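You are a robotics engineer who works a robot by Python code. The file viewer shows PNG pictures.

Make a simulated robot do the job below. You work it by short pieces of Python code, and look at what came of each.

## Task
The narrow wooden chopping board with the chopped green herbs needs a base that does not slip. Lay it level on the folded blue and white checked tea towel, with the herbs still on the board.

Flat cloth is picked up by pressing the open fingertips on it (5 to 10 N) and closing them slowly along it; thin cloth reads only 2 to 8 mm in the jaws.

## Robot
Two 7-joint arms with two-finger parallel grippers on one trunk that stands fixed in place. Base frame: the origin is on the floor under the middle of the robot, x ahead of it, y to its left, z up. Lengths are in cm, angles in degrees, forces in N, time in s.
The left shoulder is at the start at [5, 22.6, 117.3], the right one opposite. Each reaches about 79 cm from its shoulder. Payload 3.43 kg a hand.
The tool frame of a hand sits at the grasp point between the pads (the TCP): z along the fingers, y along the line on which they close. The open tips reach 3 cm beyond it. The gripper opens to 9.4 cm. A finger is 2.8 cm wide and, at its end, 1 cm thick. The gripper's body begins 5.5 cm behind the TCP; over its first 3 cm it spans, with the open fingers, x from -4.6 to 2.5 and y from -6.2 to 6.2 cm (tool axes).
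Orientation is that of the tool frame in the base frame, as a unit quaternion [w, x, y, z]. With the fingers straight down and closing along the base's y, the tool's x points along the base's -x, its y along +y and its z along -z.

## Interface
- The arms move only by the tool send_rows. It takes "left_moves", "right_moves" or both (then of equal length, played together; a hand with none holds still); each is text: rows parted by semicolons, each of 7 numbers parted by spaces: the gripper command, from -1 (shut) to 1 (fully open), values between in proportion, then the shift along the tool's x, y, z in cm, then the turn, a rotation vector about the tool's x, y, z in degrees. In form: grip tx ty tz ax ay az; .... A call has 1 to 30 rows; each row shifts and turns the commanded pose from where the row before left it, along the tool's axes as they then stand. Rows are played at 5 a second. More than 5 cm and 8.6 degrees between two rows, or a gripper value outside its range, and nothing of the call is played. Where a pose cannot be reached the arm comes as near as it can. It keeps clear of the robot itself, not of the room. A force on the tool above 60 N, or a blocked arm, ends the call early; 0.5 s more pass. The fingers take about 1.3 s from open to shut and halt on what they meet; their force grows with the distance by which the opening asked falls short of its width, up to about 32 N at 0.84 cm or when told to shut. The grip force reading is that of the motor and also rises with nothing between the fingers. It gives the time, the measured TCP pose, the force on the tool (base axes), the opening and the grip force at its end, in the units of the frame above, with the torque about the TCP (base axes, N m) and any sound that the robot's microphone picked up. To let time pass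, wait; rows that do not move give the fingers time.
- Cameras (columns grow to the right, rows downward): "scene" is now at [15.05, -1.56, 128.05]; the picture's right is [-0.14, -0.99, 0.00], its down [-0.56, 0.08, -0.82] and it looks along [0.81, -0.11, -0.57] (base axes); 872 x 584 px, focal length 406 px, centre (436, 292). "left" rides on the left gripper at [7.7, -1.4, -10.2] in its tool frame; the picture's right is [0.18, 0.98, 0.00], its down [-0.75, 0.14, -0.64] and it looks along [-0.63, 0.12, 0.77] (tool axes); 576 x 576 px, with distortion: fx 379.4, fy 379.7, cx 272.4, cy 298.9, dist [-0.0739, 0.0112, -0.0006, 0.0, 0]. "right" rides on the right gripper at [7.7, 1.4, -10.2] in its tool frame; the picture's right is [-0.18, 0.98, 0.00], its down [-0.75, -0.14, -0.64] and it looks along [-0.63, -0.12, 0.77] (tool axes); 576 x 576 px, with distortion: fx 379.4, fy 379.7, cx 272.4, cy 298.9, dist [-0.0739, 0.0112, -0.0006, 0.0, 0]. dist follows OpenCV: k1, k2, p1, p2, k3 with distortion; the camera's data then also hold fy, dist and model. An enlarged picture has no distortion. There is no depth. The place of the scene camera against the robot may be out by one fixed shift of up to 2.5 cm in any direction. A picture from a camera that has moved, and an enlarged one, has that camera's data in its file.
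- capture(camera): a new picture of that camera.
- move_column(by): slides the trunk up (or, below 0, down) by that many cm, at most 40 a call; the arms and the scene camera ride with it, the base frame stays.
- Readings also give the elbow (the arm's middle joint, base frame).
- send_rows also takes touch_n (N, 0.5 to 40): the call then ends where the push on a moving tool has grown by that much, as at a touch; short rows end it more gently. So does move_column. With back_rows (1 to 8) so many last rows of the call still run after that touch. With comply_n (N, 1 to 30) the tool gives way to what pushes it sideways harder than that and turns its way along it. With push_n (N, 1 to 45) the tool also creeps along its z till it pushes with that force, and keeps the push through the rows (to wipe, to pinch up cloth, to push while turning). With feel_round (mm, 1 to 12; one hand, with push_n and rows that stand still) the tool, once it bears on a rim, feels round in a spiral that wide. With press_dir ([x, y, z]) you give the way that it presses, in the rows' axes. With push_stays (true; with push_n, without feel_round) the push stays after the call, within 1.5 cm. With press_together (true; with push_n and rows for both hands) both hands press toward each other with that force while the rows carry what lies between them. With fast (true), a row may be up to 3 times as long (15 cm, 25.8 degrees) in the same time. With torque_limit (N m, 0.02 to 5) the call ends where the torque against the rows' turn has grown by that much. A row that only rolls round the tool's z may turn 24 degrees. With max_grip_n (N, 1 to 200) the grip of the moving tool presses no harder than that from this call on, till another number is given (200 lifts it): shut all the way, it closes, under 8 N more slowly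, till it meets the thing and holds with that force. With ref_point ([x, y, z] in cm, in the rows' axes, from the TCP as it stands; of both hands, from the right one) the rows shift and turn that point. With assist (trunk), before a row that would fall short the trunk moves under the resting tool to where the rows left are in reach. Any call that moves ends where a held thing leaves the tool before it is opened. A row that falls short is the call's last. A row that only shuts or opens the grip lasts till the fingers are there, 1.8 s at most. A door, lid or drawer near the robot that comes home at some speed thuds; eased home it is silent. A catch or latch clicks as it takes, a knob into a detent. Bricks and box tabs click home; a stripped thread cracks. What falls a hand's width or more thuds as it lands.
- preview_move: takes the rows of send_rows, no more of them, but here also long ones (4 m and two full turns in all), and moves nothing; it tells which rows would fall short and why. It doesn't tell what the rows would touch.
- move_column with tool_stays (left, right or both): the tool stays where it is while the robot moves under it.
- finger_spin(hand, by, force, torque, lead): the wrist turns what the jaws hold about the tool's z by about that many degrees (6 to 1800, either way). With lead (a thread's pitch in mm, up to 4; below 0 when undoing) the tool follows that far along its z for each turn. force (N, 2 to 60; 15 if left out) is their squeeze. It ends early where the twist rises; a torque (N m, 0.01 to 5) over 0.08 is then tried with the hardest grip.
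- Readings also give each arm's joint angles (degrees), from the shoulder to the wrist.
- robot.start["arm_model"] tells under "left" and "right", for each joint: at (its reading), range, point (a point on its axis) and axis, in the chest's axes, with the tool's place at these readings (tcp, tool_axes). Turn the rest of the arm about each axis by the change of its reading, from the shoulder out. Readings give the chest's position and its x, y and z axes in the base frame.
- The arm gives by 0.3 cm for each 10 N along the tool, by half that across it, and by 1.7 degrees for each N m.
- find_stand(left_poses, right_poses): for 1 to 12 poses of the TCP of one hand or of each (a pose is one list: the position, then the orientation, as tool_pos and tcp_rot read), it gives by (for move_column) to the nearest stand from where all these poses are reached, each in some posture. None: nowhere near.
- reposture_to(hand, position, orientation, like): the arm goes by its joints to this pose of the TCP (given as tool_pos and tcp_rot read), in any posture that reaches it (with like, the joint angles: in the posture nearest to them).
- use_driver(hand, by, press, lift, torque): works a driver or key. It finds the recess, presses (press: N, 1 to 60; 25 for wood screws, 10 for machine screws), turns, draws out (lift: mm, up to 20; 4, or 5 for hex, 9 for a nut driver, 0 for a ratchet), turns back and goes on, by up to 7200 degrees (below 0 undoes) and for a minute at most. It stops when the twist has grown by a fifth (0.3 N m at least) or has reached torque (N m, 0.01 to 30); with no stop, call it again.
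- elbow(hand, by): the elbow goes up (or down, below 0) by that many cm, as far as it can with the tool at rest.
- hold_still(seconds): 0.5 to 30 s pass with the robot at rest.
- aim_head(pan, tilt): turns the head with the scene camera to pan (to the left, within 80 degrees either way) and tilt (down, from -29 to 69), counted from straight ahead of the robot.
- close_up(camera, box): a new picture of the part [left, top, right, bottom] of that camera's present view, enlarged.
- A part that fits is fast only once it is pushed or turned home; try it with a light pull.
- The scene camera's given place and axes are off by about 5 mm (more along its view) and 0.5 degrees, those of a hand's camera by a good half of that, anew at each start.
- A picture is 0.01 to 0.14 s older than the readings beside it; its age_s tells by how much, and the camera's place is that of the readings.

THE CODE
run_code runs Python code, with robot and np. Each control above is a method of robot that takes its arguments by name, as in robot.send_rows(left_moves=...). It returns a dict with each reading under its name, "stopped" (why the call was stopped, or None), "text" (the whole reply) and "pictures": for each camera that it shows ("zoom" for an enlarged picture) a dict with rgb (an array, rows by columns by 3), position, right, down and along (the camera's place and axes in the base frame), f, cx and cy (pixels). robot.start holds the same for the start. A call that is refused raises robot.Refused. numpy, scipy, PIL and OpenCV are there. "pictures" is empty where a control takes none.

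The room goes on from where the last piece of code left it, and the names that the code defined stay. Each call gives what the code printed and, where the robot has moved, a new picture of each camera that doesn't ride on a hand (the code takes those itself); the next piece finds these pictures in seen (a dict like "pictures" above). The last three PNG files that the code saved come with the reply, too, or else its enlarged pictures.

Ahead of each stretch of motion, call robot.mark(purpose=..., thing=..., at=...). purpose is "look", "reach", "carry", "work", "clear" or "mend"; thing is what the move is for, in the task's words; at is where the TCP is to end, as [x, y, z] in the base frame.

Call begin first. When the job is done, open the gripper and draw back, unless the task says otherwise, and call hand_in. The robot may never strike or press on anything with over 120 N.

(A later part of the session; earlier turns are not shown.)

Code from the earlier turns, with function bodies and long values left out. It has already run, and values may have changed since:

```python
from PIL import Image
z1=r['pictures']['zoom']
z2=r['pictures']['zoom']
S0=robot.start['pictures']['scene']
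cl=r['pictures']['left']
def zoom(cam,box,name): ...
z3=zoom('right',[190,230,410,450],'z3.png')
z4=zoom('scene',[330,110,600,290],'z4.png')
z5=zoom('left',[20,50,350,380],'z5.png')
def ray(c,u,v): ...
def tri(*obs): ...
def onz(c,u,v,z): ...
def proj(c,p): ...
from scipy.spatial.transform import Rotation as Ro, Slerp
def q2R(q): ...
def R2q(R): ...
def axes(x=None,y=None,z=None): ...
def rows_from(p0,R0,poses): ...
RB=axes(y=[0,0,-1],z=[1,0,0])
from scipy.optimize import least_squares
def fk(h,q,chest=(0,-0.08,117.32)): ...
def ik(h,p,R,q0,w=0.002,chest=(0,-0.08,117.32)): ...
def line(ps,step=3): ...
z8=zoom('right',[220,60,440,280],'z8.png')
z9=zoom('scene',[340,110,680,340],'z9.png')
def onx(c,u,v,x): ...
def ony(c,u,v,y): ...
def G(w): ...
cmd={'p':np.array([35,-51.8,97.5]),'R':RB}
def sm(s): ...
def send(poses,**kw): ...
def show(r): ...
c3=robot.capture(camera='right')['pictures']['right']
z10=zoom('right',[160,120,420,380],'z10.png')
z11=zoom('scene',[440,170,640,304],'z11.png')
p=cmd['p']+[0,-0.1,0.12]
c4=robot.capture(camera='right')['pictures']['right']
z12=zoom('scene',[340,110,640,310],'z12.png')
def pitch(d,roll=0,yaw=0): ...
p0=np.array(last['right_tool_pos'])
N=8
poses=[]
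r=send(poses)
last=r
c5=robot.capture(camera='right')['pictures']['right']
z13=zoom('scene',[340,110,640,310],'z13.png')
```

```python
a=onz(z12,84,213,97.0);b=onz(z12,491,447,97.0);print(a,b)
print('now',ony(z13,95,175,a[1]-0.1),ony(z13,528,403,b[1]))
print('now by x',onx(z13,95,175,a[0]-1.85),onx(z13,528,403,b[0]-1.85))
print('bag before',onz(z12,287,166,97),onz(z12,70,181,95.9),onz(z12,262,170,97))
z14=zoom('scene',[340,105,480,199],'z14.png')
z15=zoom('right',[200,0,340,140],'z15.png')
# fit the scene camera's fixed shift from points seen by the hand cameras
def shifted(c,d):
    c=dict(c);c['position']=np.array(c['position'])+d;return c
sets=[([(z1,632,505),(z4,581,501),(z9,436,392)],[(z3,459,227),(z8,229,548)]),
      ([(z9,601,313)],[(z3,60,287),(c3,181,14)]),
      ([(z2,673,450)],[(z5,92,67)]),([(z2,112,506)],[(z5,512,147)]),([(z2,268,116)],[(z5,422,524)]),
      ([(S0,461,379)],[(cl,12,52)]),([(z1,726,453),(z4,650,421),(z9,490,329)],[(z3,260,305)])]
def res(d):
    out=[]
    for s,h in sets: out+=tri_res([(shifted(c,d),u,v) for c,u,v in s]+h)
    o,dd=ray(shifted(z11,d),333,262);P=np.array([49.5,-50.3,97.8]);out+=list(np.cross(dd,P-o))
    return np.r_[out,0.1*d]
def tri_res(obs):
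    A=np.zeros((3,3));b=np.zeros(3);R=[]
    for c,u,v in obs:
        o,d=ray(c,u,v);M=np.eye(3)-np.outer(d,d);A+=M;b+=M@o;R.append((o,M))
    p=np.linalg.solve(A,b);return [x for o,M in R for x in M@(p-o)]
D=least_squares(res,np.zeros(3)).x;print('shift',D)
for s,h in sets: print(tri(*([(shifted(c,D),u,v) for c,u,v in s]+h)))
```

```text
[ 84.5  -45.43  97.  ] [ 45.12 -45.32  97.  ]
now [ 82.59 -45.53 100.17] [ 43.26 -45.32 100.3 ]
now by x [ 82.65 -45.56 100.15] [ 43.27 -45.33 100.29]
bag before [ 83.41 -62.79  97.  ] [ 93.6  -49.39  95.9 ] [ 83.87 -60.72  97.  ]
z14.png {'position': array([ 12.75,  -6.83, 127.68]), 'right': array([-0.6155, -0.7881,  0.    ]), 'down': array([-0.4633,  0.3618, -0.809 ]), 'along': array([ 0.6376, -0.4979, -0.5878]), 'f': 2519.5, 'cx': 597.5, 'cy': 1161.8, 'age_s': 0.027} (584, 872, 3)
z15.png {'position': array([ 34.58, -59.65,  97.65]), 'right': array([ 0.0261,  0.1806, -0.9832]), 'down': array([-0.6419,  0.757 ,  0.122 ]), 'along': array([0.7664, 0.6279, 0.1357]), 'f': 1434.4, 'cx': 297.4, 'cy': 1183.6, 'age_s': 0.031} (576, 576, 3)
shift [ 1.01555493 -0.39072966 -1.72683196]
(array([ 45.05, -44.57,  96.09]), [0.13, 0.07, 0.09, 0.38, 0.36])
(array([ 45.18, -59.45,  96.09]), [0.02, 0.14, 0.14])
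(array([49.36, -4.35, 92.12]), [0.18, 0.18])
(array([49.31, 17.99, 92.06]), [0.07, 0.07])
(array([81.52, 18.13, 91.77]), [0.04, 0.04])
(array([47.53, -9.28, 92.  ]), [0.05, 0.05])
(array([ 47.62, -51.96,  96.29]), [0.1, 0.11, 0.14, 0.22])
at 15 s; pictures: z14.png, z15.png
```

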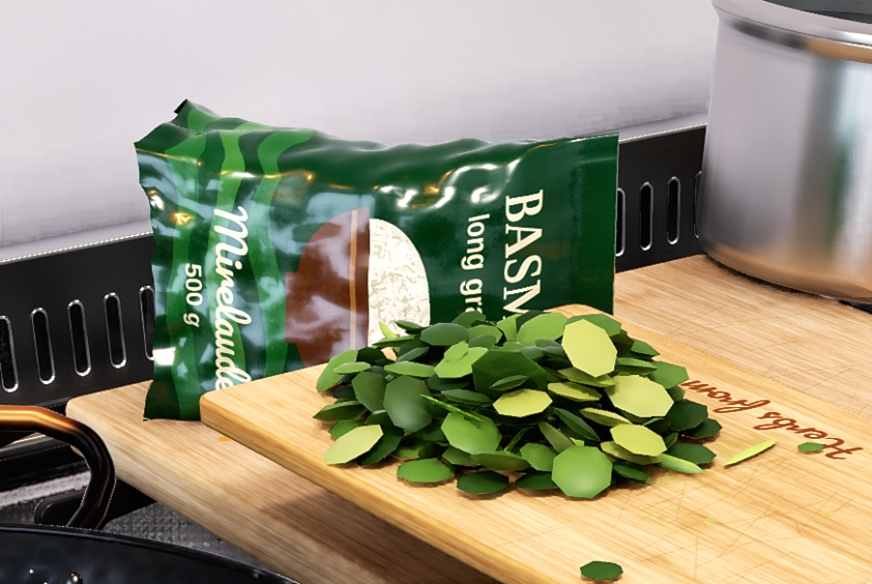

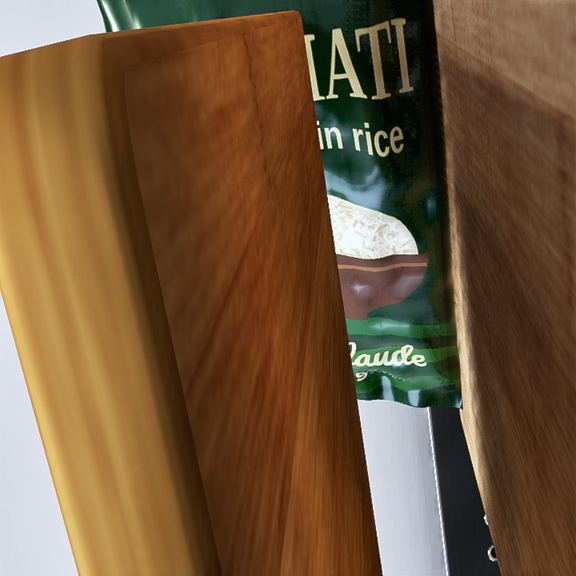

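```python
from scipy.interpolate import PchipInterpolator
p0=np.array(last['right_tool_pos']);cmd['p']=p0.copy();cmd['R']=q2R(last['right_tcp_rot'])
ctrl=np.array([p0,[44.2,-51.2,102.5],[44.3,-48,105],[45.5,-40,106],[47.5,-22,106],[46.6,-6,105.5],[46.1,1.5,103.5],[46,5.8,99.8],[46,6.9,96.5]])
d=np.r_[0,np.cumsum(np.linalg.norm(np.diff(ctrl,axis=0),axis=1))];sp=PchipInterpolator(d,ctrl)
N=30;Rc=pitch(1.6)
poses=[(-1,sp(d[-1]*(0.5-0.5*np.cos(np.pi*k/N))),Rc) for k in range(1,N+1)]
print(np.array([p for _,p,_ in poses]).round(1))
pv=robot.preview_move(right_moves=rows_from(cmd['p'],cmd['R'],poses));print(pv['text'])
if 'every row is in reach' in pv['text']:
    robot.mark(purpose='look',thing='blue and white checked tea towel',at=list(p0))
    robot.aim_head(pan=-3,tilt=38)
    robot.mark(purpose='carry',thing='narrow wooden chopping board with the herbs',at=[46,6.9,92.7])
    r=send(poses);last=r
    c6=robot.capture(camera='right')['pictures']['right'];Image.fromarray(c6['rgb']).save('c6.png')
    l6=robot.capture(camera='left')['pictures']['left'];Image.fromarray(l6['rgb']).save('l6.png')
```

```text
[[ 4.460e+01 -5.200e+01  9.970e+01]
 [ 4.450e+01 -5.190e+01  1.002e+02]
 [ 4.430e+01 -5.170e+01  1.012e+02]
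 [ 4.420e+01 -5.130e+01  1.023e+02]
 [ 4.420e+01 -5.050e+01  1.035e+02]
 [ 4.430e+01 -4.880e+01  1.047e+02]
 [ 4.440e+01 -4.680e+01  1.053e+02]
 [ 4.480e+01 -4.450e+01  1.057e+02]
 [ 4.520e+01 -4.170e+01  1.060e+02]
 [ 4.570e+01 -3.880e+01  1.060e+02]
 [ 4.610e+01 -3.570e+01  1.060e+02]
 [ 4.660e+01 -3.250e+01  1.060e+02]
 [ 4.700e+01 -2.920e+01  1.060e+02]
 [ 4.740e+01 -2.570e+01  1.060e+02]
 [ 4.750e+01 -2.230e+01  1.060e+02]
 [ 4.740e+01 -1.880e+01  1.060e+02]
 [ 4.730e+01 -1.530e+01  1.059e+02]
 [ 4.700e+01 -1.200e+01  1.058e+02]
 [ 4.680e+01 -8.700e+00  1.057e+02]
 [ 4.660e+01 -5.700e+00  1.055e+02]
 [ 4.640e+01 -2.800e+00  1.050e+02]
 [ 4.620e+01 -1.000e-01  1.042e+02]
 [ 4.610e+01  2.000e+00  1.032e+02]
 [ 4.600e+01  3.900e+00  1.020e+02]
 [ 4.600e+01  5.300e+00  1.006e+02]
 [ 4.600e+01  6.100e+00  9.930e+01]
 [ 4.600e+01  6.500e+00  9.820e+01]
 [ 4.600e+01  6.800e+00  9.730e+01]
 [ 4.600e+01  6.900e+00  9.670e+01]
 [ 4.600e+01  6.900e+00  9.650e+01]]
every row is in reach
stopped None t 23.3
clock: 23.3
right_tool_pos: [45.88, 7.01, 96.97]
right_tcp_rot: [0.507, -0.495, 0.494, -0.504]
right_ft_force: [-0.2, 0.9, -3.5]
right_ft_torque: [0.0, 0.58, 0.02]
right_opening: 1.41
right_gripper_force: 32.1
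right_joint angles: [17.2, -3.6, -62.2, 98.3, -68.6, -66.9, -20.2]
right_elbow: [14.55, -18.97, 88.63]
right joints allow a turn about the tool's z of: [10.0, -230.0]
chest position: [0.08, 0.03, 117.21]
z axis [1.    0.004 0.022] x axis [ 0.004 -1.    -0.002]
at 23 s; pictures: scene, c6.png, l6.png
```

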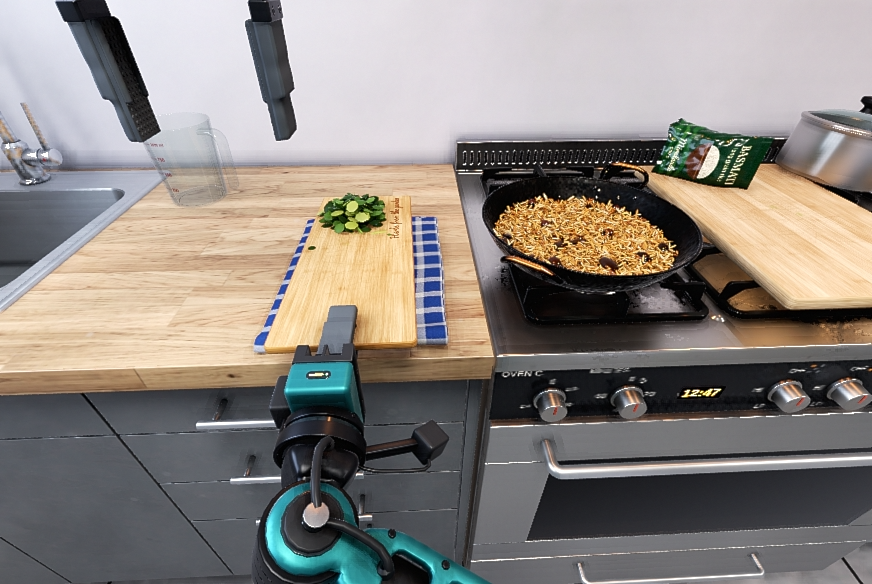

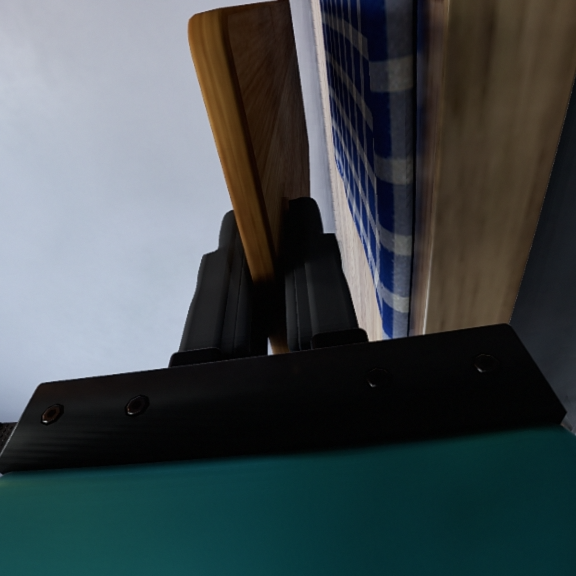

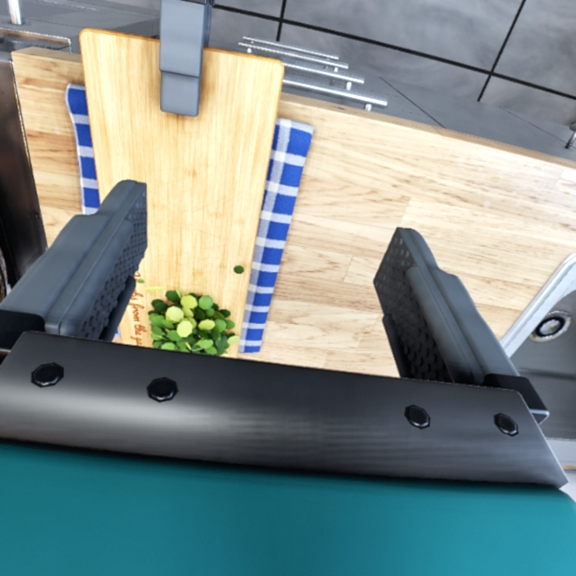

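```python
S2=seen['scene']
z16=zoom('right',[230,0,510,280],'z16.png')
z17=zoom('scene',[200,180,500,381],'z17.png')
z18=zoom('left',[20,10,370,360],'z18.png')
```

```text
z16.png {'position': array([35.73, -0.69, 95.22]), 'right': array([ 0.0191,  0.1854, -0.9825]), 'down': array([-0.648 ,  0.7507,  0.1291]), 'along': array([0.7614, 0.6341, 0.1345]), 'f': 723.6, 'cx': 86.5, 'cy': 611.9, 'age_s': 0.02} (576, 576, 3)
z17.png {'position': array([ 14.9 ,  -0.59, 127.48]), 'right': array([-5.440e-02, -9.985e-01,  1.000e-04]), 'down': array([-0.6144,  0.0334, -0.7882]), 'along': array([ 0.7871, -0.0429, -0.6154]), 'f': 1178.3, 'cx': 685.9, 'cy': 325.4, 'age_s': 0.016} (584, 872, 3)
z18.png {'position': array([ 40.05,  12.45, 129.55]), 'right': array([-0.1825,  0.9832, -0.0011]), 'down': array([0.7538, 0.1407, 0.6418]), 'along': array([ 0.6312,  0.1163, -0.7668]), 'f': 584.5, 'cx': 418.3, 'cy': 478.2, 'age_s': 0.04} (576, 576, 3)
at 23 s; pictures: z16.png, z17.png, z18.png
```

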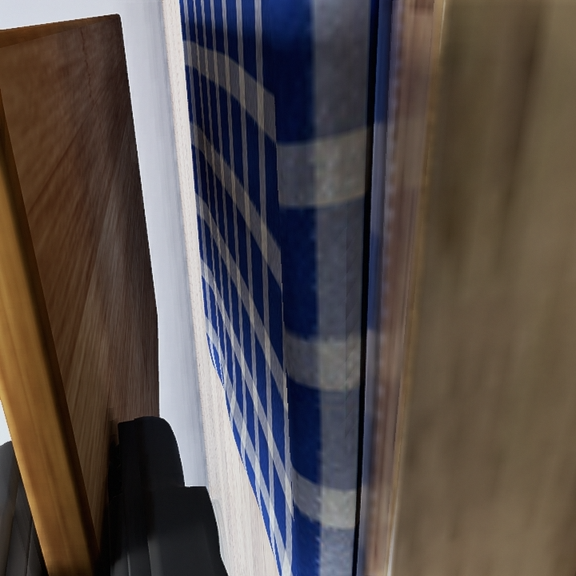

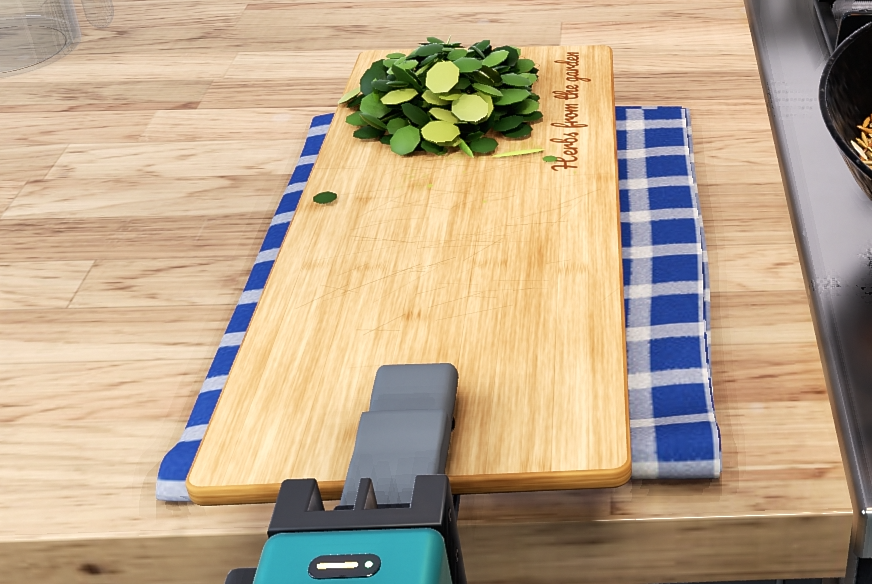

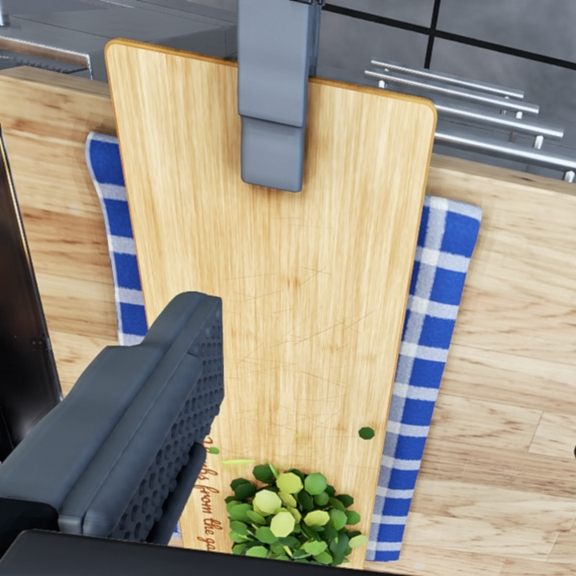

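```python
def plane(c,a,b):
    o,d1=ray(c,*a);_,d2=ray(c,*b);n=np.cross(d1,d2);n/=np.linalg.norm(n);return n,n@o
def line_at(pl1,pl2,y):
    return np.linalg.solve(np.array([pl1[0],pl2[0],[0,1,0]]),[pl1[1],pl2[1],y]).round(2)
z17s=shifted(z17,D)
pe16=plane(z16,(440,0),(392,576))
print('counter edge',[line_at(pe16,plane(z5,(0,27),(576,133)),y) for y in (0,7)],[line_at(pe16,plane(z17s,(0,541),(850,514)),y) for y in (0,7)])
pb=plane(z16,(376,0),(357,576))
print('towel near edge bottom',[line_at(pb,plane(z5,(92,65),(512,146)),y) for y in (0,7)],[line_at(pb,plane(z17s,(157,501),(720,479)),y) for y in (0,7)])
for x in (50.5,51.5,52.5): print('ridge',x,[onx(z16,u,v,x) for u,v in [(274,100),(283,280),(290,450),(295,570)]])
print('towel far edge',[onx(z16,u,v,81.5) for u,v in [(180,0),(192,150),(209,345)]],'left edge',[ony(z16,u,v,18) for u,v in [(209,345),(240,440),(279,570)]])
print('counter back',[onx(z16,u,v,108) for u,v in [(163,0),(205,480)]])
print('far right',tri((z16,119,15),(z17s,611,48)),'far left',tri((z16,158,325),(z17s,359,53)))
print('near right',tri((z18,106,41),(z17s,631,468)),'near left',tri((z18,437,103),(z17s,186,488)))
print('stray leaf',tri((z18,366,433),(z17s,325,198)),'leaf2',tri((z18,214,451),(z17s,550,159)))
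print('far by x',onx(z16,119,15,83.7),onx(z16,158,325,83.7),onx(z17s,611,45,83.7),onx(z17s,360,50,83.7))
print('finger tip',tri((z18,272,189),(z17s,417,364)))
for z in (91,91.5,92): print(z,'towel',[onz(z17s,u,v,z) for u,v in [(720,478),(157,500),(313,116),(690,107)]],[onz(z18,u,v,z) for u,v in [(88,132),(482,207),(398,561)]])
```

```text
counter edge [array([48.58,  0.  , 90.79]), array([48.47,  7.  , 90.72])] [array([47.94,  0.  , 91.01]), array([48.21,  7.  , 90.8 ])]
towel near edge bottom [array([49.51,  0.  , 91.37]), array([49.51,  7.  , 91.2 ])] [array([49.75,  0.  , 91.31]), array([49.99,  7.  , 91.06])]
ridge 50.5 [array([50.5 ,  1.13, 92.67]), array([50.5 ,  4.03, 92.56]), array([50.5 ,  7.71, 92.45]), array([50.5 , 11.14, 92.35])]
ridge 51.5 [array([51.5 ,  1.26, 92.5 ]), array([51.5 ,  4.35, 92.38]), array([51.5 ,  8.27, 92.27]), array([51.5 , 11.94, 92.16])]
ridge 52.5 [array([52.5 ,  1.38, 92.33]), array([52.5 ,  4.67, 92.2 ]), array([52.5 ,  8.84, 92.08]), array([52.5 , 12.74, 91.97])]
towel far edge [array([81.5 ,  0.12, 91.67]), array([81.5 ,  6.38, 91.68]), array([81.5 , 17.03, 91.6 ])] left edge [array([84. , 18. , 91.4]), array([70.44, 18.  , 91.27]), array([59.21, 18.  , 91.3 ])]
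counter back [array([108.  ,   0.35,  90.89]), array([108.  ,  42.51,  91.13])]
far right (array([8.363e+01, 5.000e-02, 9.463e+01]), [0.11, 0.11]) far left (array([83.43, 15.54, 94.65]), [0.34, 0.34])
near right (array([44.26, -0.7 , 97.61]), [0.03, 0.03]) near left (array([43.89, 13.95, 97.8 ]), [0.06, 0.06])
stray leaf (array([63.76, 13.21, 96.64]), [0.07, 0.07]) leaf2 (array([67.43,  2.85, 96.36]), [0.16, 0.16])
far by x [83.7   0.17 94.62] [83.7  15.99 94.57] [ 8.370e+01 -7.000e-02  9.479e+01] [83.7  15.18 94.85]
finger tip (array([48.65,  6.82, 98.83]), [0.02, 0.02])
91 towel [array([50.11, -4.25, 91.  ]), array([50.11, 18.49, 91.  ]), array([82.7 , 18.55, 91.  ]), array([82.62, -4.87, 91.  ])] [array([49.73, -5.13, 91.  ]), array([49.52, 18.18, 91.  ]), array([82.51, 18.27, 91.  ])]
91.5 towel [array([49.62, -4.2 , 91.5 ]), array([49.62, 18.21, 91.5 ]), array([81.74, 18.27, 91.5 ]), array([81.66, -4.82, 91.5 ])] [array([49.6, -4.9, 91.5]), array([49.4, 18.1, 91.5]), array([81.96, 18.2 , 91.5 ])]
92 towel [array([49.13, -4.15, 92.  ]), array([49.13, 17.93, 92.  ]), array([80.78, 17.99, 92.  ]), array([80.7 , -4.76, 92.  ])] [array([49.48, -4.67, 92.  ]), array([49.27, 18.03, 92.  ]), array([81.4 , 18.12, 92.  ])]
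at 23 s; pictures: none, as the robot has not moved
```

```python
p0=np.array(last['right_tool_pos']);cmd['p']=p0.copy();R0=q2R(last['right_tcp_rot']);cmd['R']=R0
p1=np.array([46.15,7.05,92.75]);N=14;poses=[]
for k in range(1,N+1):
    s=sm(k/N);e=sm(min(1,k/6));p=p0+(p1-p0)*np.array([e,e,s])
    pit=1.26+(0.3-1.26)*sm(np.clip((k-7)/7,0,1))
    poses.append((-1,p,pitch(pit,roll=0.1*(1-e),yaw=0.23-1.2*e)))
robot.mark(purpose='carry',thing='narrow wooden chopping board with the herbs',at=list(p1))
r=send(poses,touch_n=7);last=r
c7=robot.capture(camera='right')['pictures']['right'];Image.fromarray(c7['rgb']).save('c7.png')
z19=zoom('scene',[200,180,500,381],'z19.png')
z20=zoom('left',[20,10,370,360],'z20.png')
```

```text
stopped None t 26.2
clock: 26.2
right_tool_pos: [46.03, 6.94, 92.63]
right_tcp_rot: [-0.499, 0.492, -0.502, 0.508]
right_ft_force: [-0.3, 0.8, -2.3]
right_ft_torque: [-0.04, 0.43, -0.04]
right_opening: 1.32
right_gripper_force: 31.5
right_joint angles: [16.7, -3.3, -63.5, 91.2, -72.2, -66.9, -12.0]
right_elbow: [14.54, -18.95, 88.32]
right joints allow a turn about the tool's z of: [0.0, -220.0]
chest position: [0.06, 0.02, 117.15]
z axis [ 1.    -0.019  0.013] x axis [-0.019 -1.    -0.001]
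z19.png {'position': array([ 14.89,  -0.59, 127.41]), 'right': array([-0.0544, -0.9985,  0.    ]), 'down': array([-0.6143,  0.0334, -0.7883]), 'along': array([ 0.7872, -0.0429, -0.6152]), 'f': 1178.3, 'cx': 685.9, 'cy': 325.4, 'age_s': 0.021} (584, 872, 3)
z20.png {'position': array([ 40.03,  12.44, 129.57]), 'right': array([-0.1824,  0.9833, -0.0013]), 'down': array([0.7536, 0.1407, 0.6421]), 'along': array([ 0.6315,  0.1162, -0.7666]), 'f': 584.5, 'cx': 418.3, 'cy': 478.2, 'age_s': 0.044} (576, 576, 3)
at 26 s; pictures: scene, c7.png, z19.png, z20.png
```

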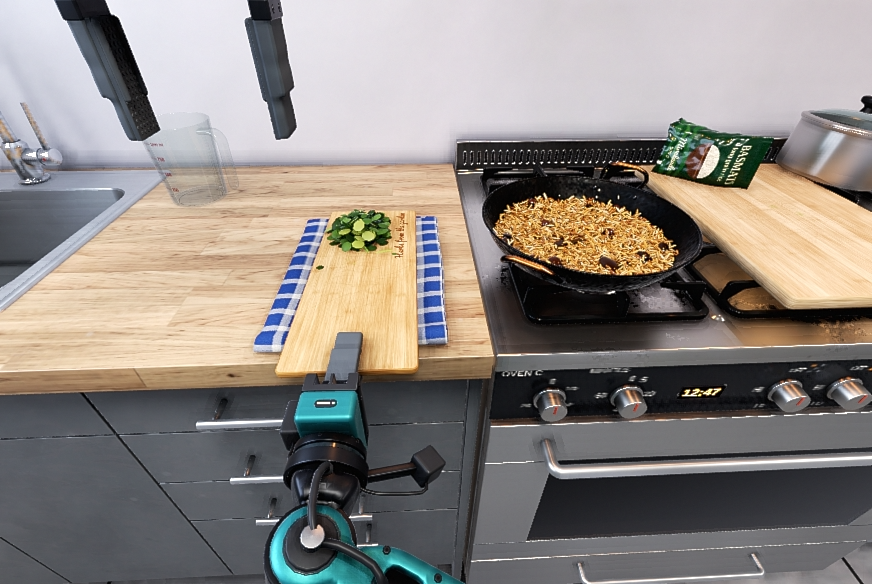

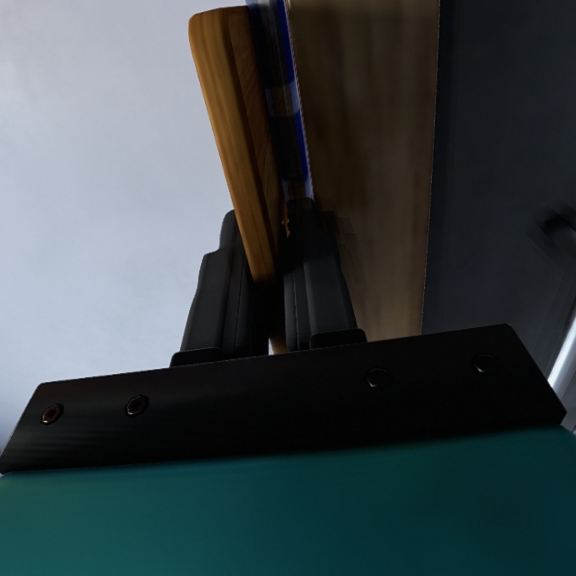

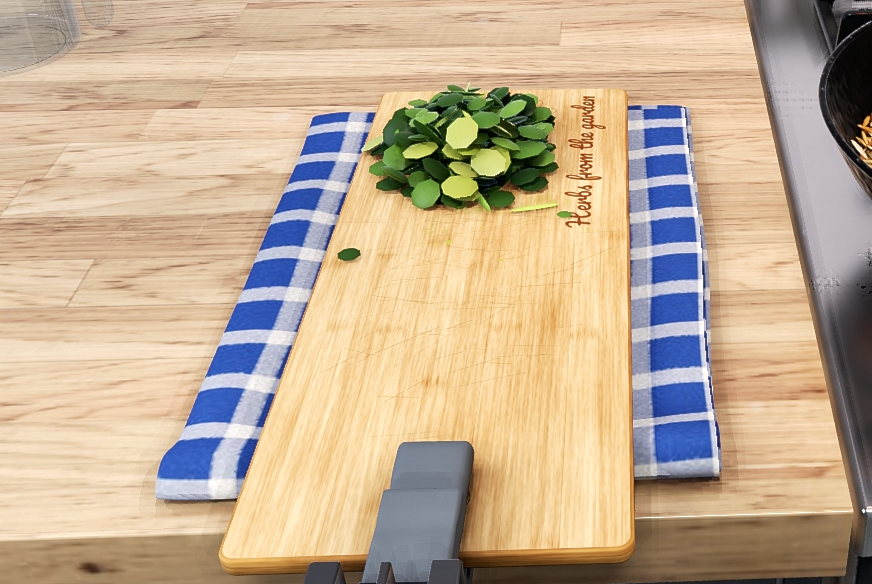

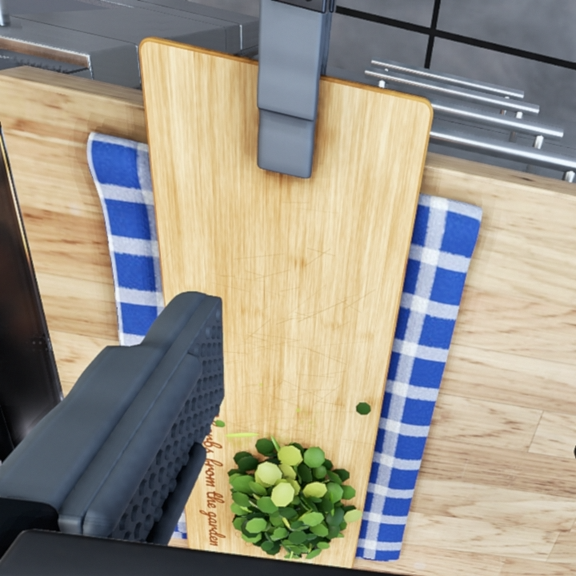

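```python
z21=zoom('right',[220,120,380,280],'z21.png')
g=(255*(z21['rgb']/255.)**0.5).astype(np.uint8);Image.fromarray(g).save('z21.png')
z19s=shifted(z19,D)
print('near right',tri((z20,139,39),(z19s,635,546)),'near left',tri((z20,433,101),(z19s,218,557)))
print('stray leaf',tri((z20,363,408),(z19s,349,255)),'leaf2',tri((z20,219,423),(z19s,565,215)))
print('far by x',onx(z19s,627,89,83.7),onx(z19s,384,93,83.7))
print('counter edge',[onx(c7,u,v,48.2) for u,v in [(288,0),(313,195)]])
print('finger tip lower',[ony(c7,u,v,5.55) for u,v in [(288,201),(312,198),(322,232),(335,234)]])
```

```text
z21.png {'position': array([35.68, -0.41, 91.04]), 'right': array([ 0.0175,  0.1848, -0.9826]), 'down': array([-0.6302,  0.7651,  0.1327]), 'along': array([0.7763, 0.6168, 0.1298]), 'f': 1334.2, 'cx': 188.3, 'cy': 642.3, 'age_s': 0.025} (576, 576, 3)
near right (array([44.4 , -0.76, 93.52]), [0.07, 0.07]) near left (array([44.3 , 13.92, 93.89]), [0.04, 0.04])
stray leaf (array([64.13, 12.77, 93.09]), [0.07, 0.07]) leaf2 (array([67.45,  2.31, 92.99]), [0.16, 0.16])
far by x [83.7  -0.96 91.75] [83.7  14.19 91.89]
counter edge [array([48.2 , -0.46, 90.83]), array([48.2 ,  5.2 , 90.88])]
finger tip lower [array([48.83,  5.55, 91.81]), array([48.75,  5.55, 90.92]), array([46.17,  5.55, 90.77]), array([45.93,  5.55, 90.4 ])]
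at 26 s; pictures: z21.png
```

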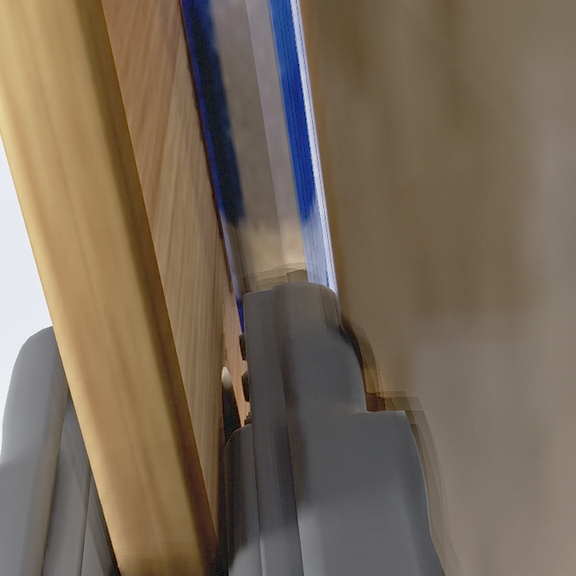

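```python
p0=np.array(last['right_tool_pos']);cmd['p']=p0.copy();R0=q2R(last['right_tcp_rot']);cmd['R']=R0
robot.mark(purpose='clear',thing='narrow wooden chopping board',at=[36,7,93.5])
poses=[(G(w),p0+[0,0,dz],R0) for w,dz in [(0.7,0),(1.3,0.0),(1.7,0.15),(2.1,0.35),(2.5,0.55),(2.5,0.58)]]
r=send(poses);last=r
z22=zoom('right',[200,120,380,300],'z22.png')
g=(255*(z22['rgb']/255.)**0.5).astype(np.uint8);Image.fromarray(g).save('z22.png')
z23=zoom('scene',[200,190,500,391],'z23.png')
```

```text
stopped None t 28.2
clock: 28.2
right_tool_pos: [46.12, 6.9, 93.3]
right_tcp_rot: [-0.501, 0.49, -0.501, 0.508]
right_ft_force: [0.6, 0.5, 1.2]
right_ft_torque: [-0.07, -0.05, -0.01]
right_opening: 2.48
right_gripper_force: 0.1
right_joint angles: [16.7, -3.4, -63.3, 92.0, -72.0, -67.0, -12.6]
right_elbow: [14.92, -18.96, 88.72]
right joints allow a turn about the tool's z of: [0.0, -220.0]
chest position: [0.03, 0.02, 117.15]
z axis [ 1.    -0.018  0.018] x axis [-0.018 -1.    -0.004]
z22.png {'position': array([35.82, -0.54, 91.51]), 'right': array([ 0.0201,  0.1897, -0.9817]), 'down': array([-0.6296,  0.7652,  0.135 ]), 'along': array([0.7767, 0.6152, 0.1348]), 'f': 1189.0, 'cx': 231.2, 'cy': 572.4, 'age_s': 0.017} (576, 576, 3)
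z23.png {'position': array([ 14.85,  -0.59, 127.42]), 'right': array([-0.0544, -0.9985,  0.    ]), 'down': array([-0.6141,  0.0335, -0.7885]), 'along': array([ 0.7874, -0.0429, -0.615 ]), 'f': 1178.3, 'cx': 685.9, 'cy': 296.4, 'age_s': 0.047} (584, 872, 3)
at 28 s; pictures: scene, z22.png, z23.png
```

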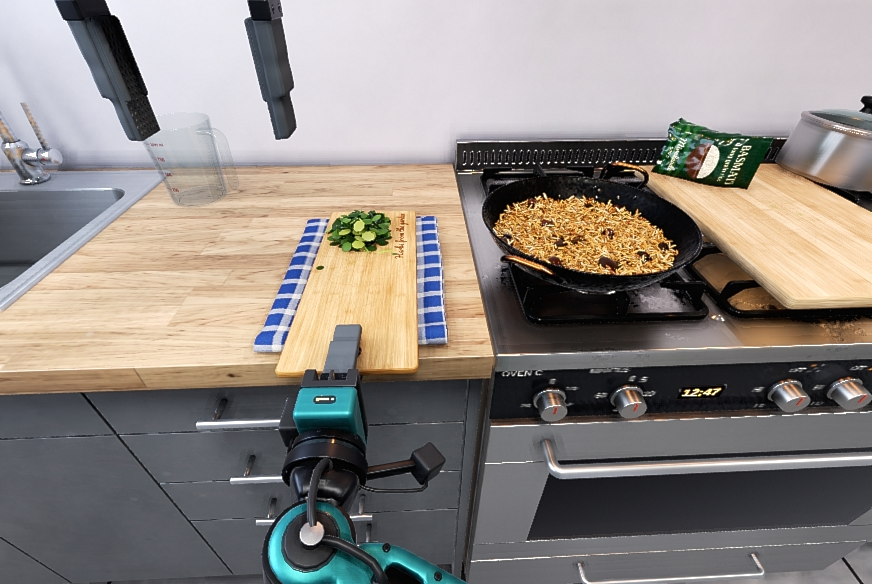

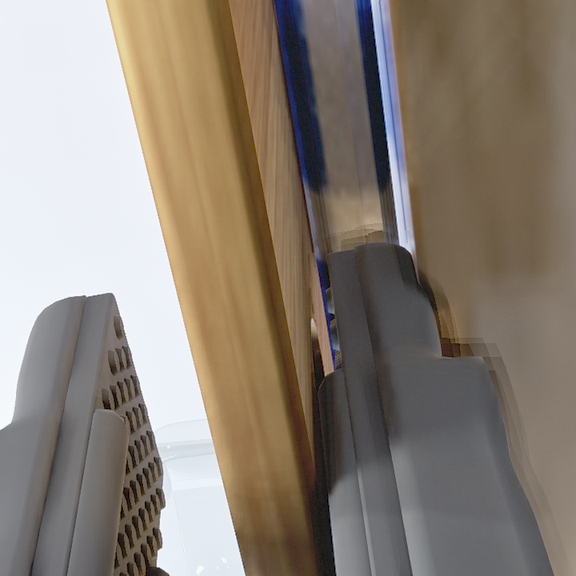

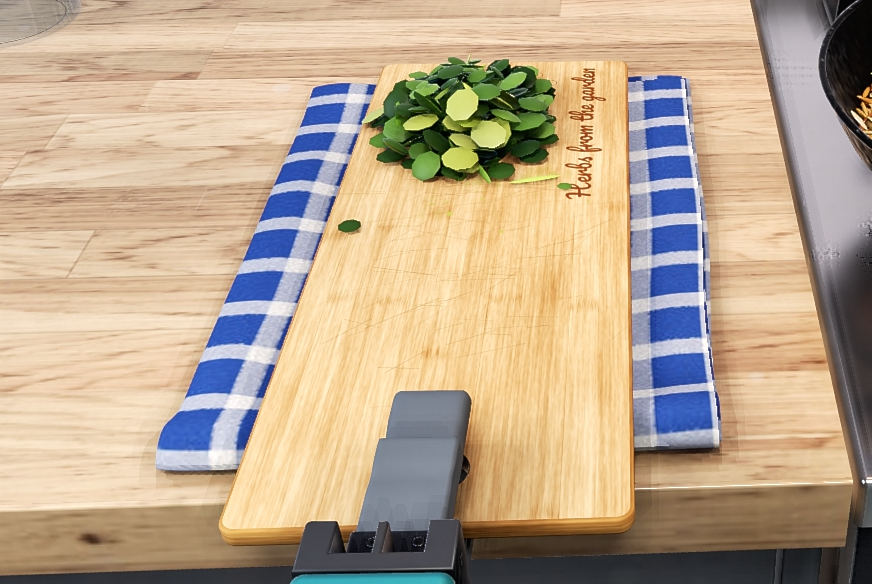

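```python
p0=np.array(last['right_tool_pos']);cmd['p']=p0.copy();R0=q2R(last['right_tcp_rot']);cmd['R']=R0
steps=[(2.5,-0.25,0),(2.5,-0.7,0),(2.5,-1.3,0),(2.5,-2.0,0),(3.2,-3.0,0),(4.4,-4.3,0),(5.8,-5.7,0.1),(7.2,-7.0,0.3),(8.5,-8.1,0.5),(9.4,-8.8,0.65),(9.4,-9.1,0.7)]
poses=[(G(w),p0+[dx,0,dz],R0) for w,dx,dz in steps]
pv=robot.preview_move(right_moves=rows_from(cmd['p'],cmd['R'],poses));print(pv['text'])
robot.mark(purpose='clear',thing='narrow wooden chopping board',at=list(poses[-1][1]))
if 'every row is in reach' in pv['text']:
    r=send(poses);last=r
    c8=robot.capture(camera='right')['pictures']['right'];Image.fromarray(c8['rgb']).save('c8.png')
    z24=zoom('scene',[200,190,500,391],'z24.png')
    z25=zoom('left',[20,10,370,360],'z25.png')
```

```text
every row is in reach
stopped None t 30.7
clock: 30.7
right_tool_pos: [36.95, 6.92, 93.91]
right_tcp_rot: [-0.499, 0.495, -0.501, 0.505]
right_ft_force: [-0.8, 0.5, 0.2]
right_ft_torque: [0.0, -0.01, 0.02]
right_opening: 9.36
right_gripper_force: 0.0
right_joint angles: [15.3, 1.4, -78.2, 103.7, -72.8, -82.9, -14.9]
right_elbow: [13.33, -21.15, 88.11]
right joints allow a turn about the tool's z of: [0.0, -180.0]
chest position: [0.03, 0.02, 117.15]
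z axis [ 1.    -0.012  0.008] x axis [-0.012 -1.    -0.   ]
z24.png {'position': array([ 14.86,  -0.59, 127.43]), 'right': array([-0.0544, -0.9985,  0.    ]), 'down': array([-0.6141,  0.0334, -0.7885]), 'along': array([ 0.7873, -0.0429, -0.615 ]), 'f': 1178.3, 'cx': 685.9, 'cy': 296.4, 'age_s': 0.03} (584, 872, 3)
z25.png {'position': array([ 40.01,  12.45, 129.59]), 'right': array([-0.1826,  0.9832, -0.0014]), 'down': array([0.7535, 0.1409, 0.6422]), 'along': array([ 0.6316,  0.1162, -0.7665]), 'f': 584.5, 'cx': 418.3, 'cy': 478.2, 'age_s': 0.02} (576, 576, 3)
at 31 s; pictures: scene, c8.png, z24.png, z25.png
```

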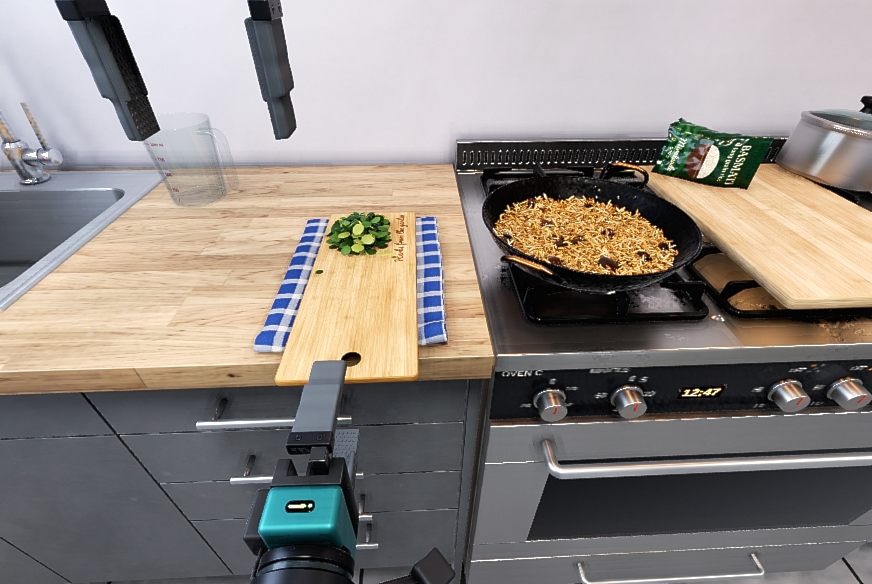

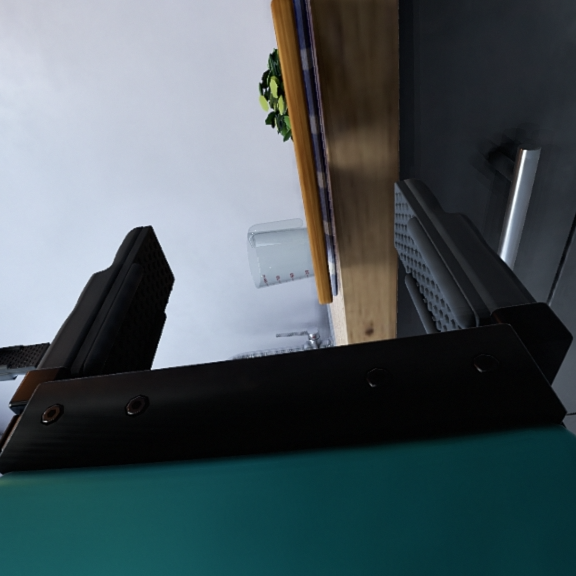

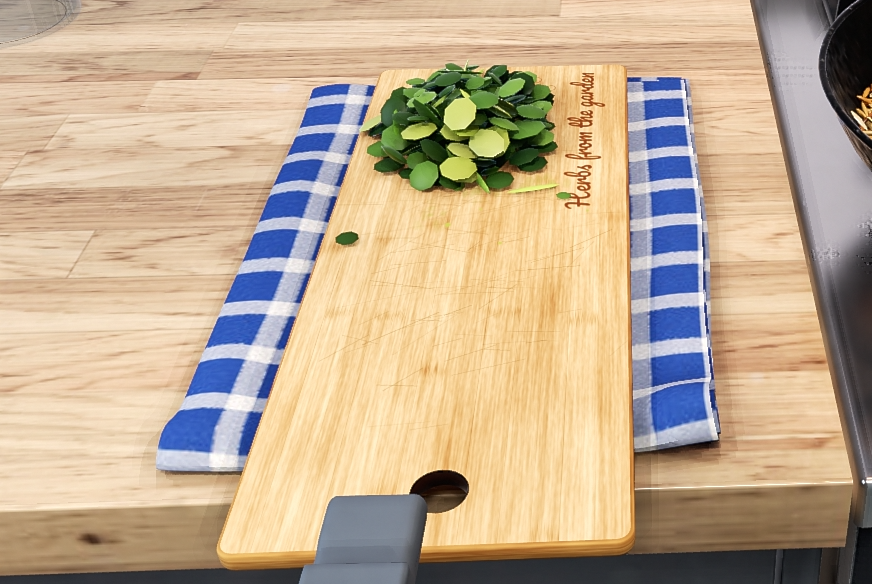

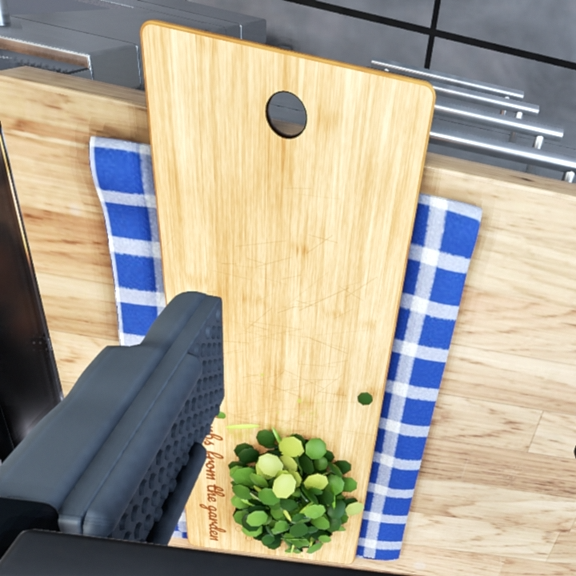

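```python
z24s=shifted(z24,D)
print('near right',tri((z25,140,21),(z24s,635,540)),'near left',tri((z25,436,86),(z24s,216,552)))
print('leaf',tri((z25,365,398),(z24s,347,238)),'leaf2',tri((z25,220,414),(z24s,564,196)))
print('hole',tri((z25,286,114),(z24s,439,491)))
print('far',onx(z24s,627,65,83.0),onx(z24s,380,70,83.0))
print('edge-on near top',[onx(c8,u,v,43.7) for u,v in [(271,2),(296,160),(318,300)]])
print('edge-on near bottom',[onx(c8,u,v,43.7) for u,v in [(293,2),(314,160),(332,300)]])
z26=zoom('scene',[440,100,872,390],'z26.png')
z27=zoom('right',[190,0,420,230],'z27.png')
z28=zoom('scene',[620,100,800,220],'z28.png')
```

```text
near right (array([43.68, -0.75, 93.13]), [0.09, 0.09]) near left (array([43.67, 13.97, 93.35]), [0.04, 0.04])
leaf (array([63.37, 12.8 , 92.91]), [0.05, 0.05]) leaf2 (array([66.72,  2.36, 92.86]), [0.15, 0.15])
hole (array([46.32,  6.46, 93.21]), [0.07, 0.07])
far [83.   -0.95 91.78] [83.   14.34 91.86]
edge-on near top [array([43.7 , -0.6 , 92.55]), array([43.7 ,  5.32, 92.55]), array([43.7 , 13.54, 92.49])]
edge-on near bottom [array([43.7 , -0.45, 91.77]), array([43.7 ,  5.46, 91.76]), array([43.7 , 13.68, 91.7 ])]
z26.png {'position': array([ 14.86,  -0.59, 127.43]), 'right': array([-0.0544, -0.9985,  0.    ]), 'down': array([-0.6141,  0.0334, -0.7885]), 'along': array([ 0.7873, -0.0429, -0.615 ]), 'f': 816.7, 'cx': -6.0, 'cy': 386.6, 'age_s': 0.03} (584, 872, 3)
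z27.png {'position': array([26.78, -0.55, 92.3 ]), 'right': array([ 0.0123,  0.1853, -0.9826]), 'down': array([-0.6325,  0.7625,  0.1359]), 'along': array([0.7744, 0.6199, 0.1266]), 'f': 886.2, 'cx': 206.6, 'cy': 737.1, 'age_s': 0.034} (576, 576, 3)
z28.png {'position': array([ 14.86,  -0.59, 127.43]), 'right': array([-0.0544, -0.9985,  0.    ]), 'down': array([-0.6141,  0.0334, -0.7885]), 'along': array([ 0.7873, -0.0429, -0.615 ]), 'f': 1964.6, 'cx': -891.4, 'cy': 931.5, 'age_s': 0.03} (584, 872, 3)
at 31 s; pictures: z26.png, z27.png, z28.png
```

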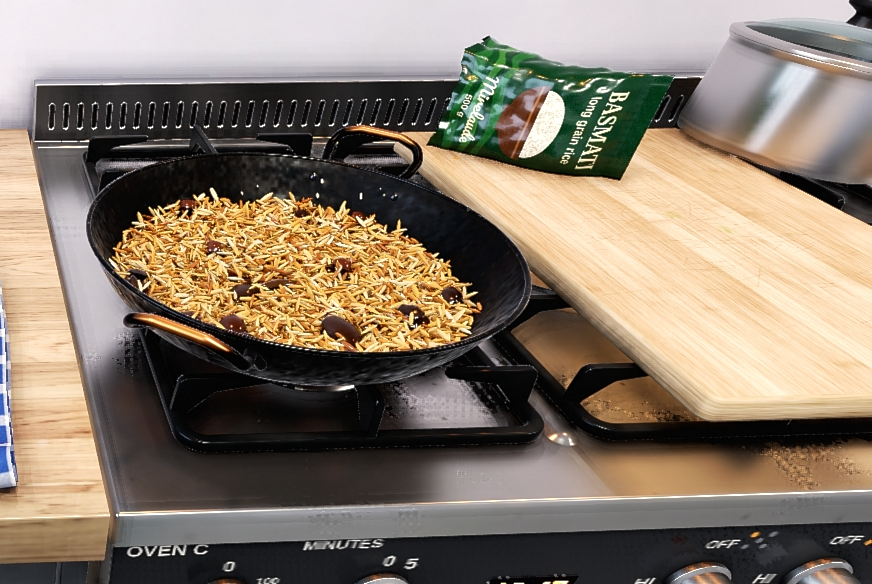

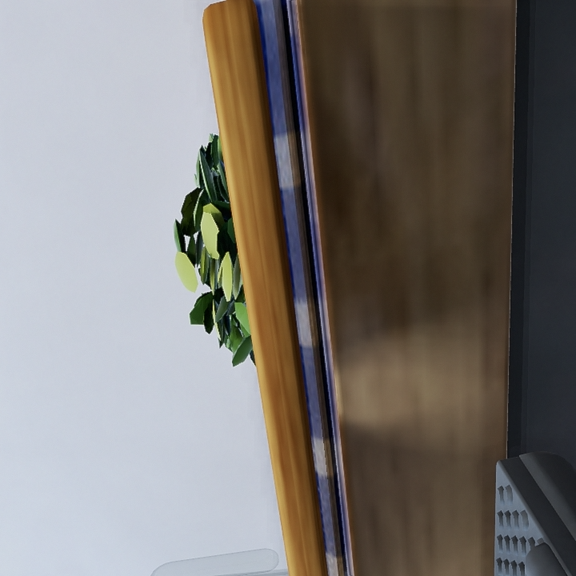

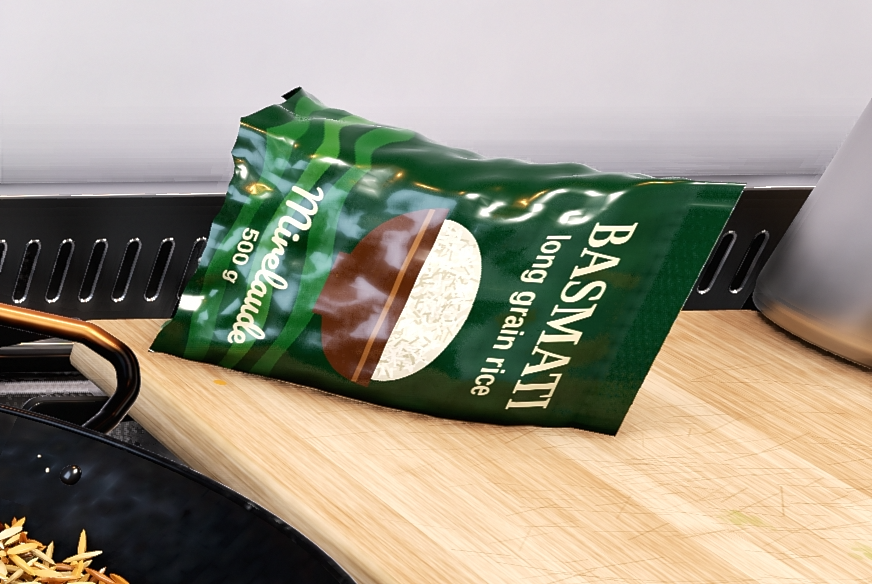

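```python
p0=np.array(last['right_tool_pos']);cmd['p']=p0.copy();R0=q2R(last['right_tcp_rot']);cmd['R']=R0
for d in ([-5,-3,5],[-3.5,-3,6],[-2,-3,8]):
    poses=[(1,p0+np.array(d)*sm(k/6),R0) for k in range(1,7)]
    pv=robot.preview_move(right_moves=rows_from(cmd['p'],cmd['R'],poses));print(d,pv['text'])
    if 'every row is in reach' in pv['text']:
        robot.mark(purpose='clear',thing='narrow wooden chopping board',at=list(poses[-1][1]))
        r=send(poses);last=r;break
z29=zoom('scene',[200,190,500,391],'z29.png')
```

```text
[-5, -3, 5] right hand would fall short: row 5, 6 (row 5: the arm would meet the robot's body; short by 0.7 cm and 0.0 degrees; the last pose is in reach with the trunk moved by -5.0 cm; with assist the robot looks for a place from which the rows are in reach)
[-3.5, -3, 6] every row is in reach
stopped None t 32.2
clock: 32.2
right_tool_pos: [33.38, 4.06, 99.89]
right_tcp_rot: [-0.499, 0.495, -0.501, 0.505]
right_ft_force: [-0.1, 0.6, -0.4]
right_ft_torque: [0.02, 0.01, 0.01]
right_opening: 9.36
right_gripper_force: 0.0
right_joint angles: [16.5, 4.3, -81.8, 119.9, -71.8, -90.7, -26.6]
right_elbow: [13.93, -23.03, 88.03]
right joints allow a turn about the tool's z of: [10.0, -150.0]
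chest position: [0.03, 0.02, 117.19]
z axis [ 1.    -0.012  0.008] x axis [-0.012 -1.    -0.   ]
z29.png {'position': array([ 14.86,  -0.59, 127.46]), 'right': array([-0.0544, -0.9985,  0.    ]), 'down': array([-0.6141,  0.0334, -0.7885]), 'along': array([ 0.7874, -0.0429, -0.615 ]), 'f': 1178.3, 'cx': 685.9, 'cy': 296.4, 'age_s': 0.024} (584, 872, 3)
at 32 s; pictures: scene, z29.png
```

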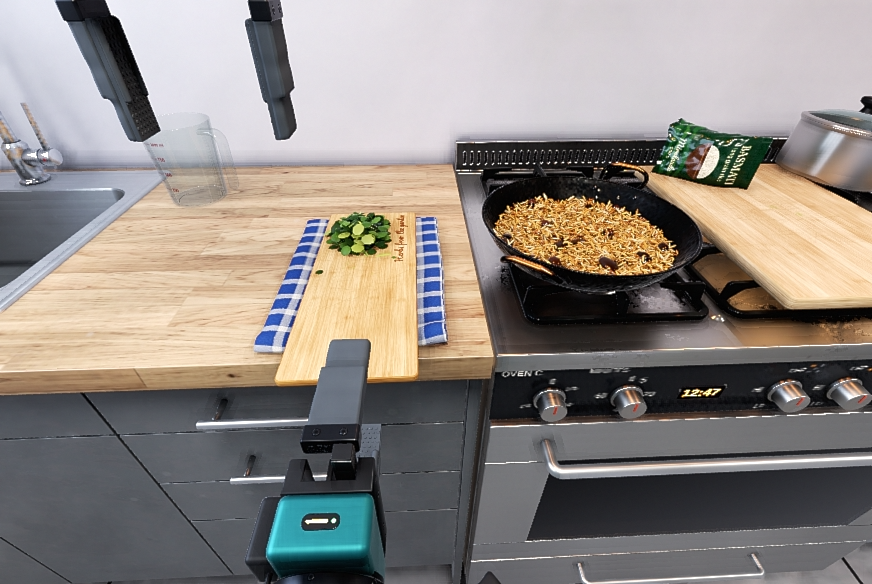

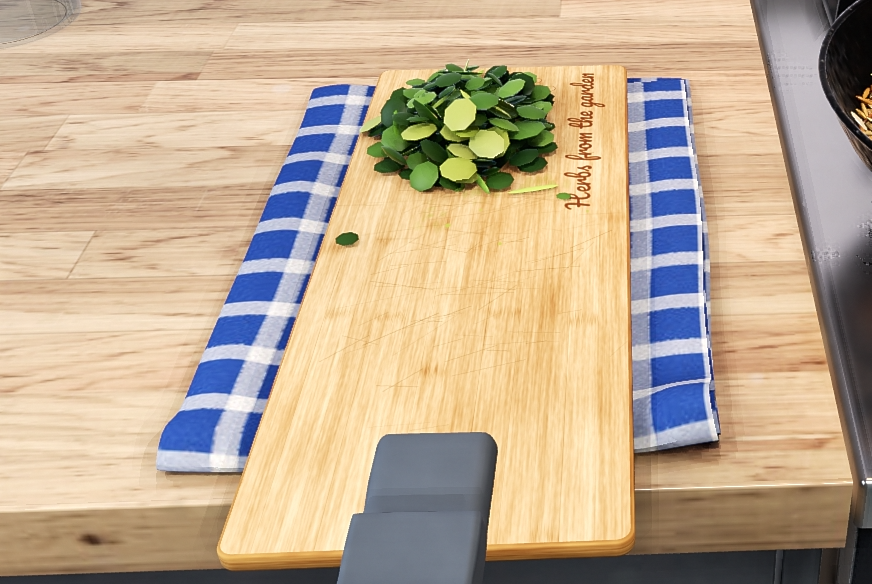

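Request:
hand_in()

```text
Handed in.
```

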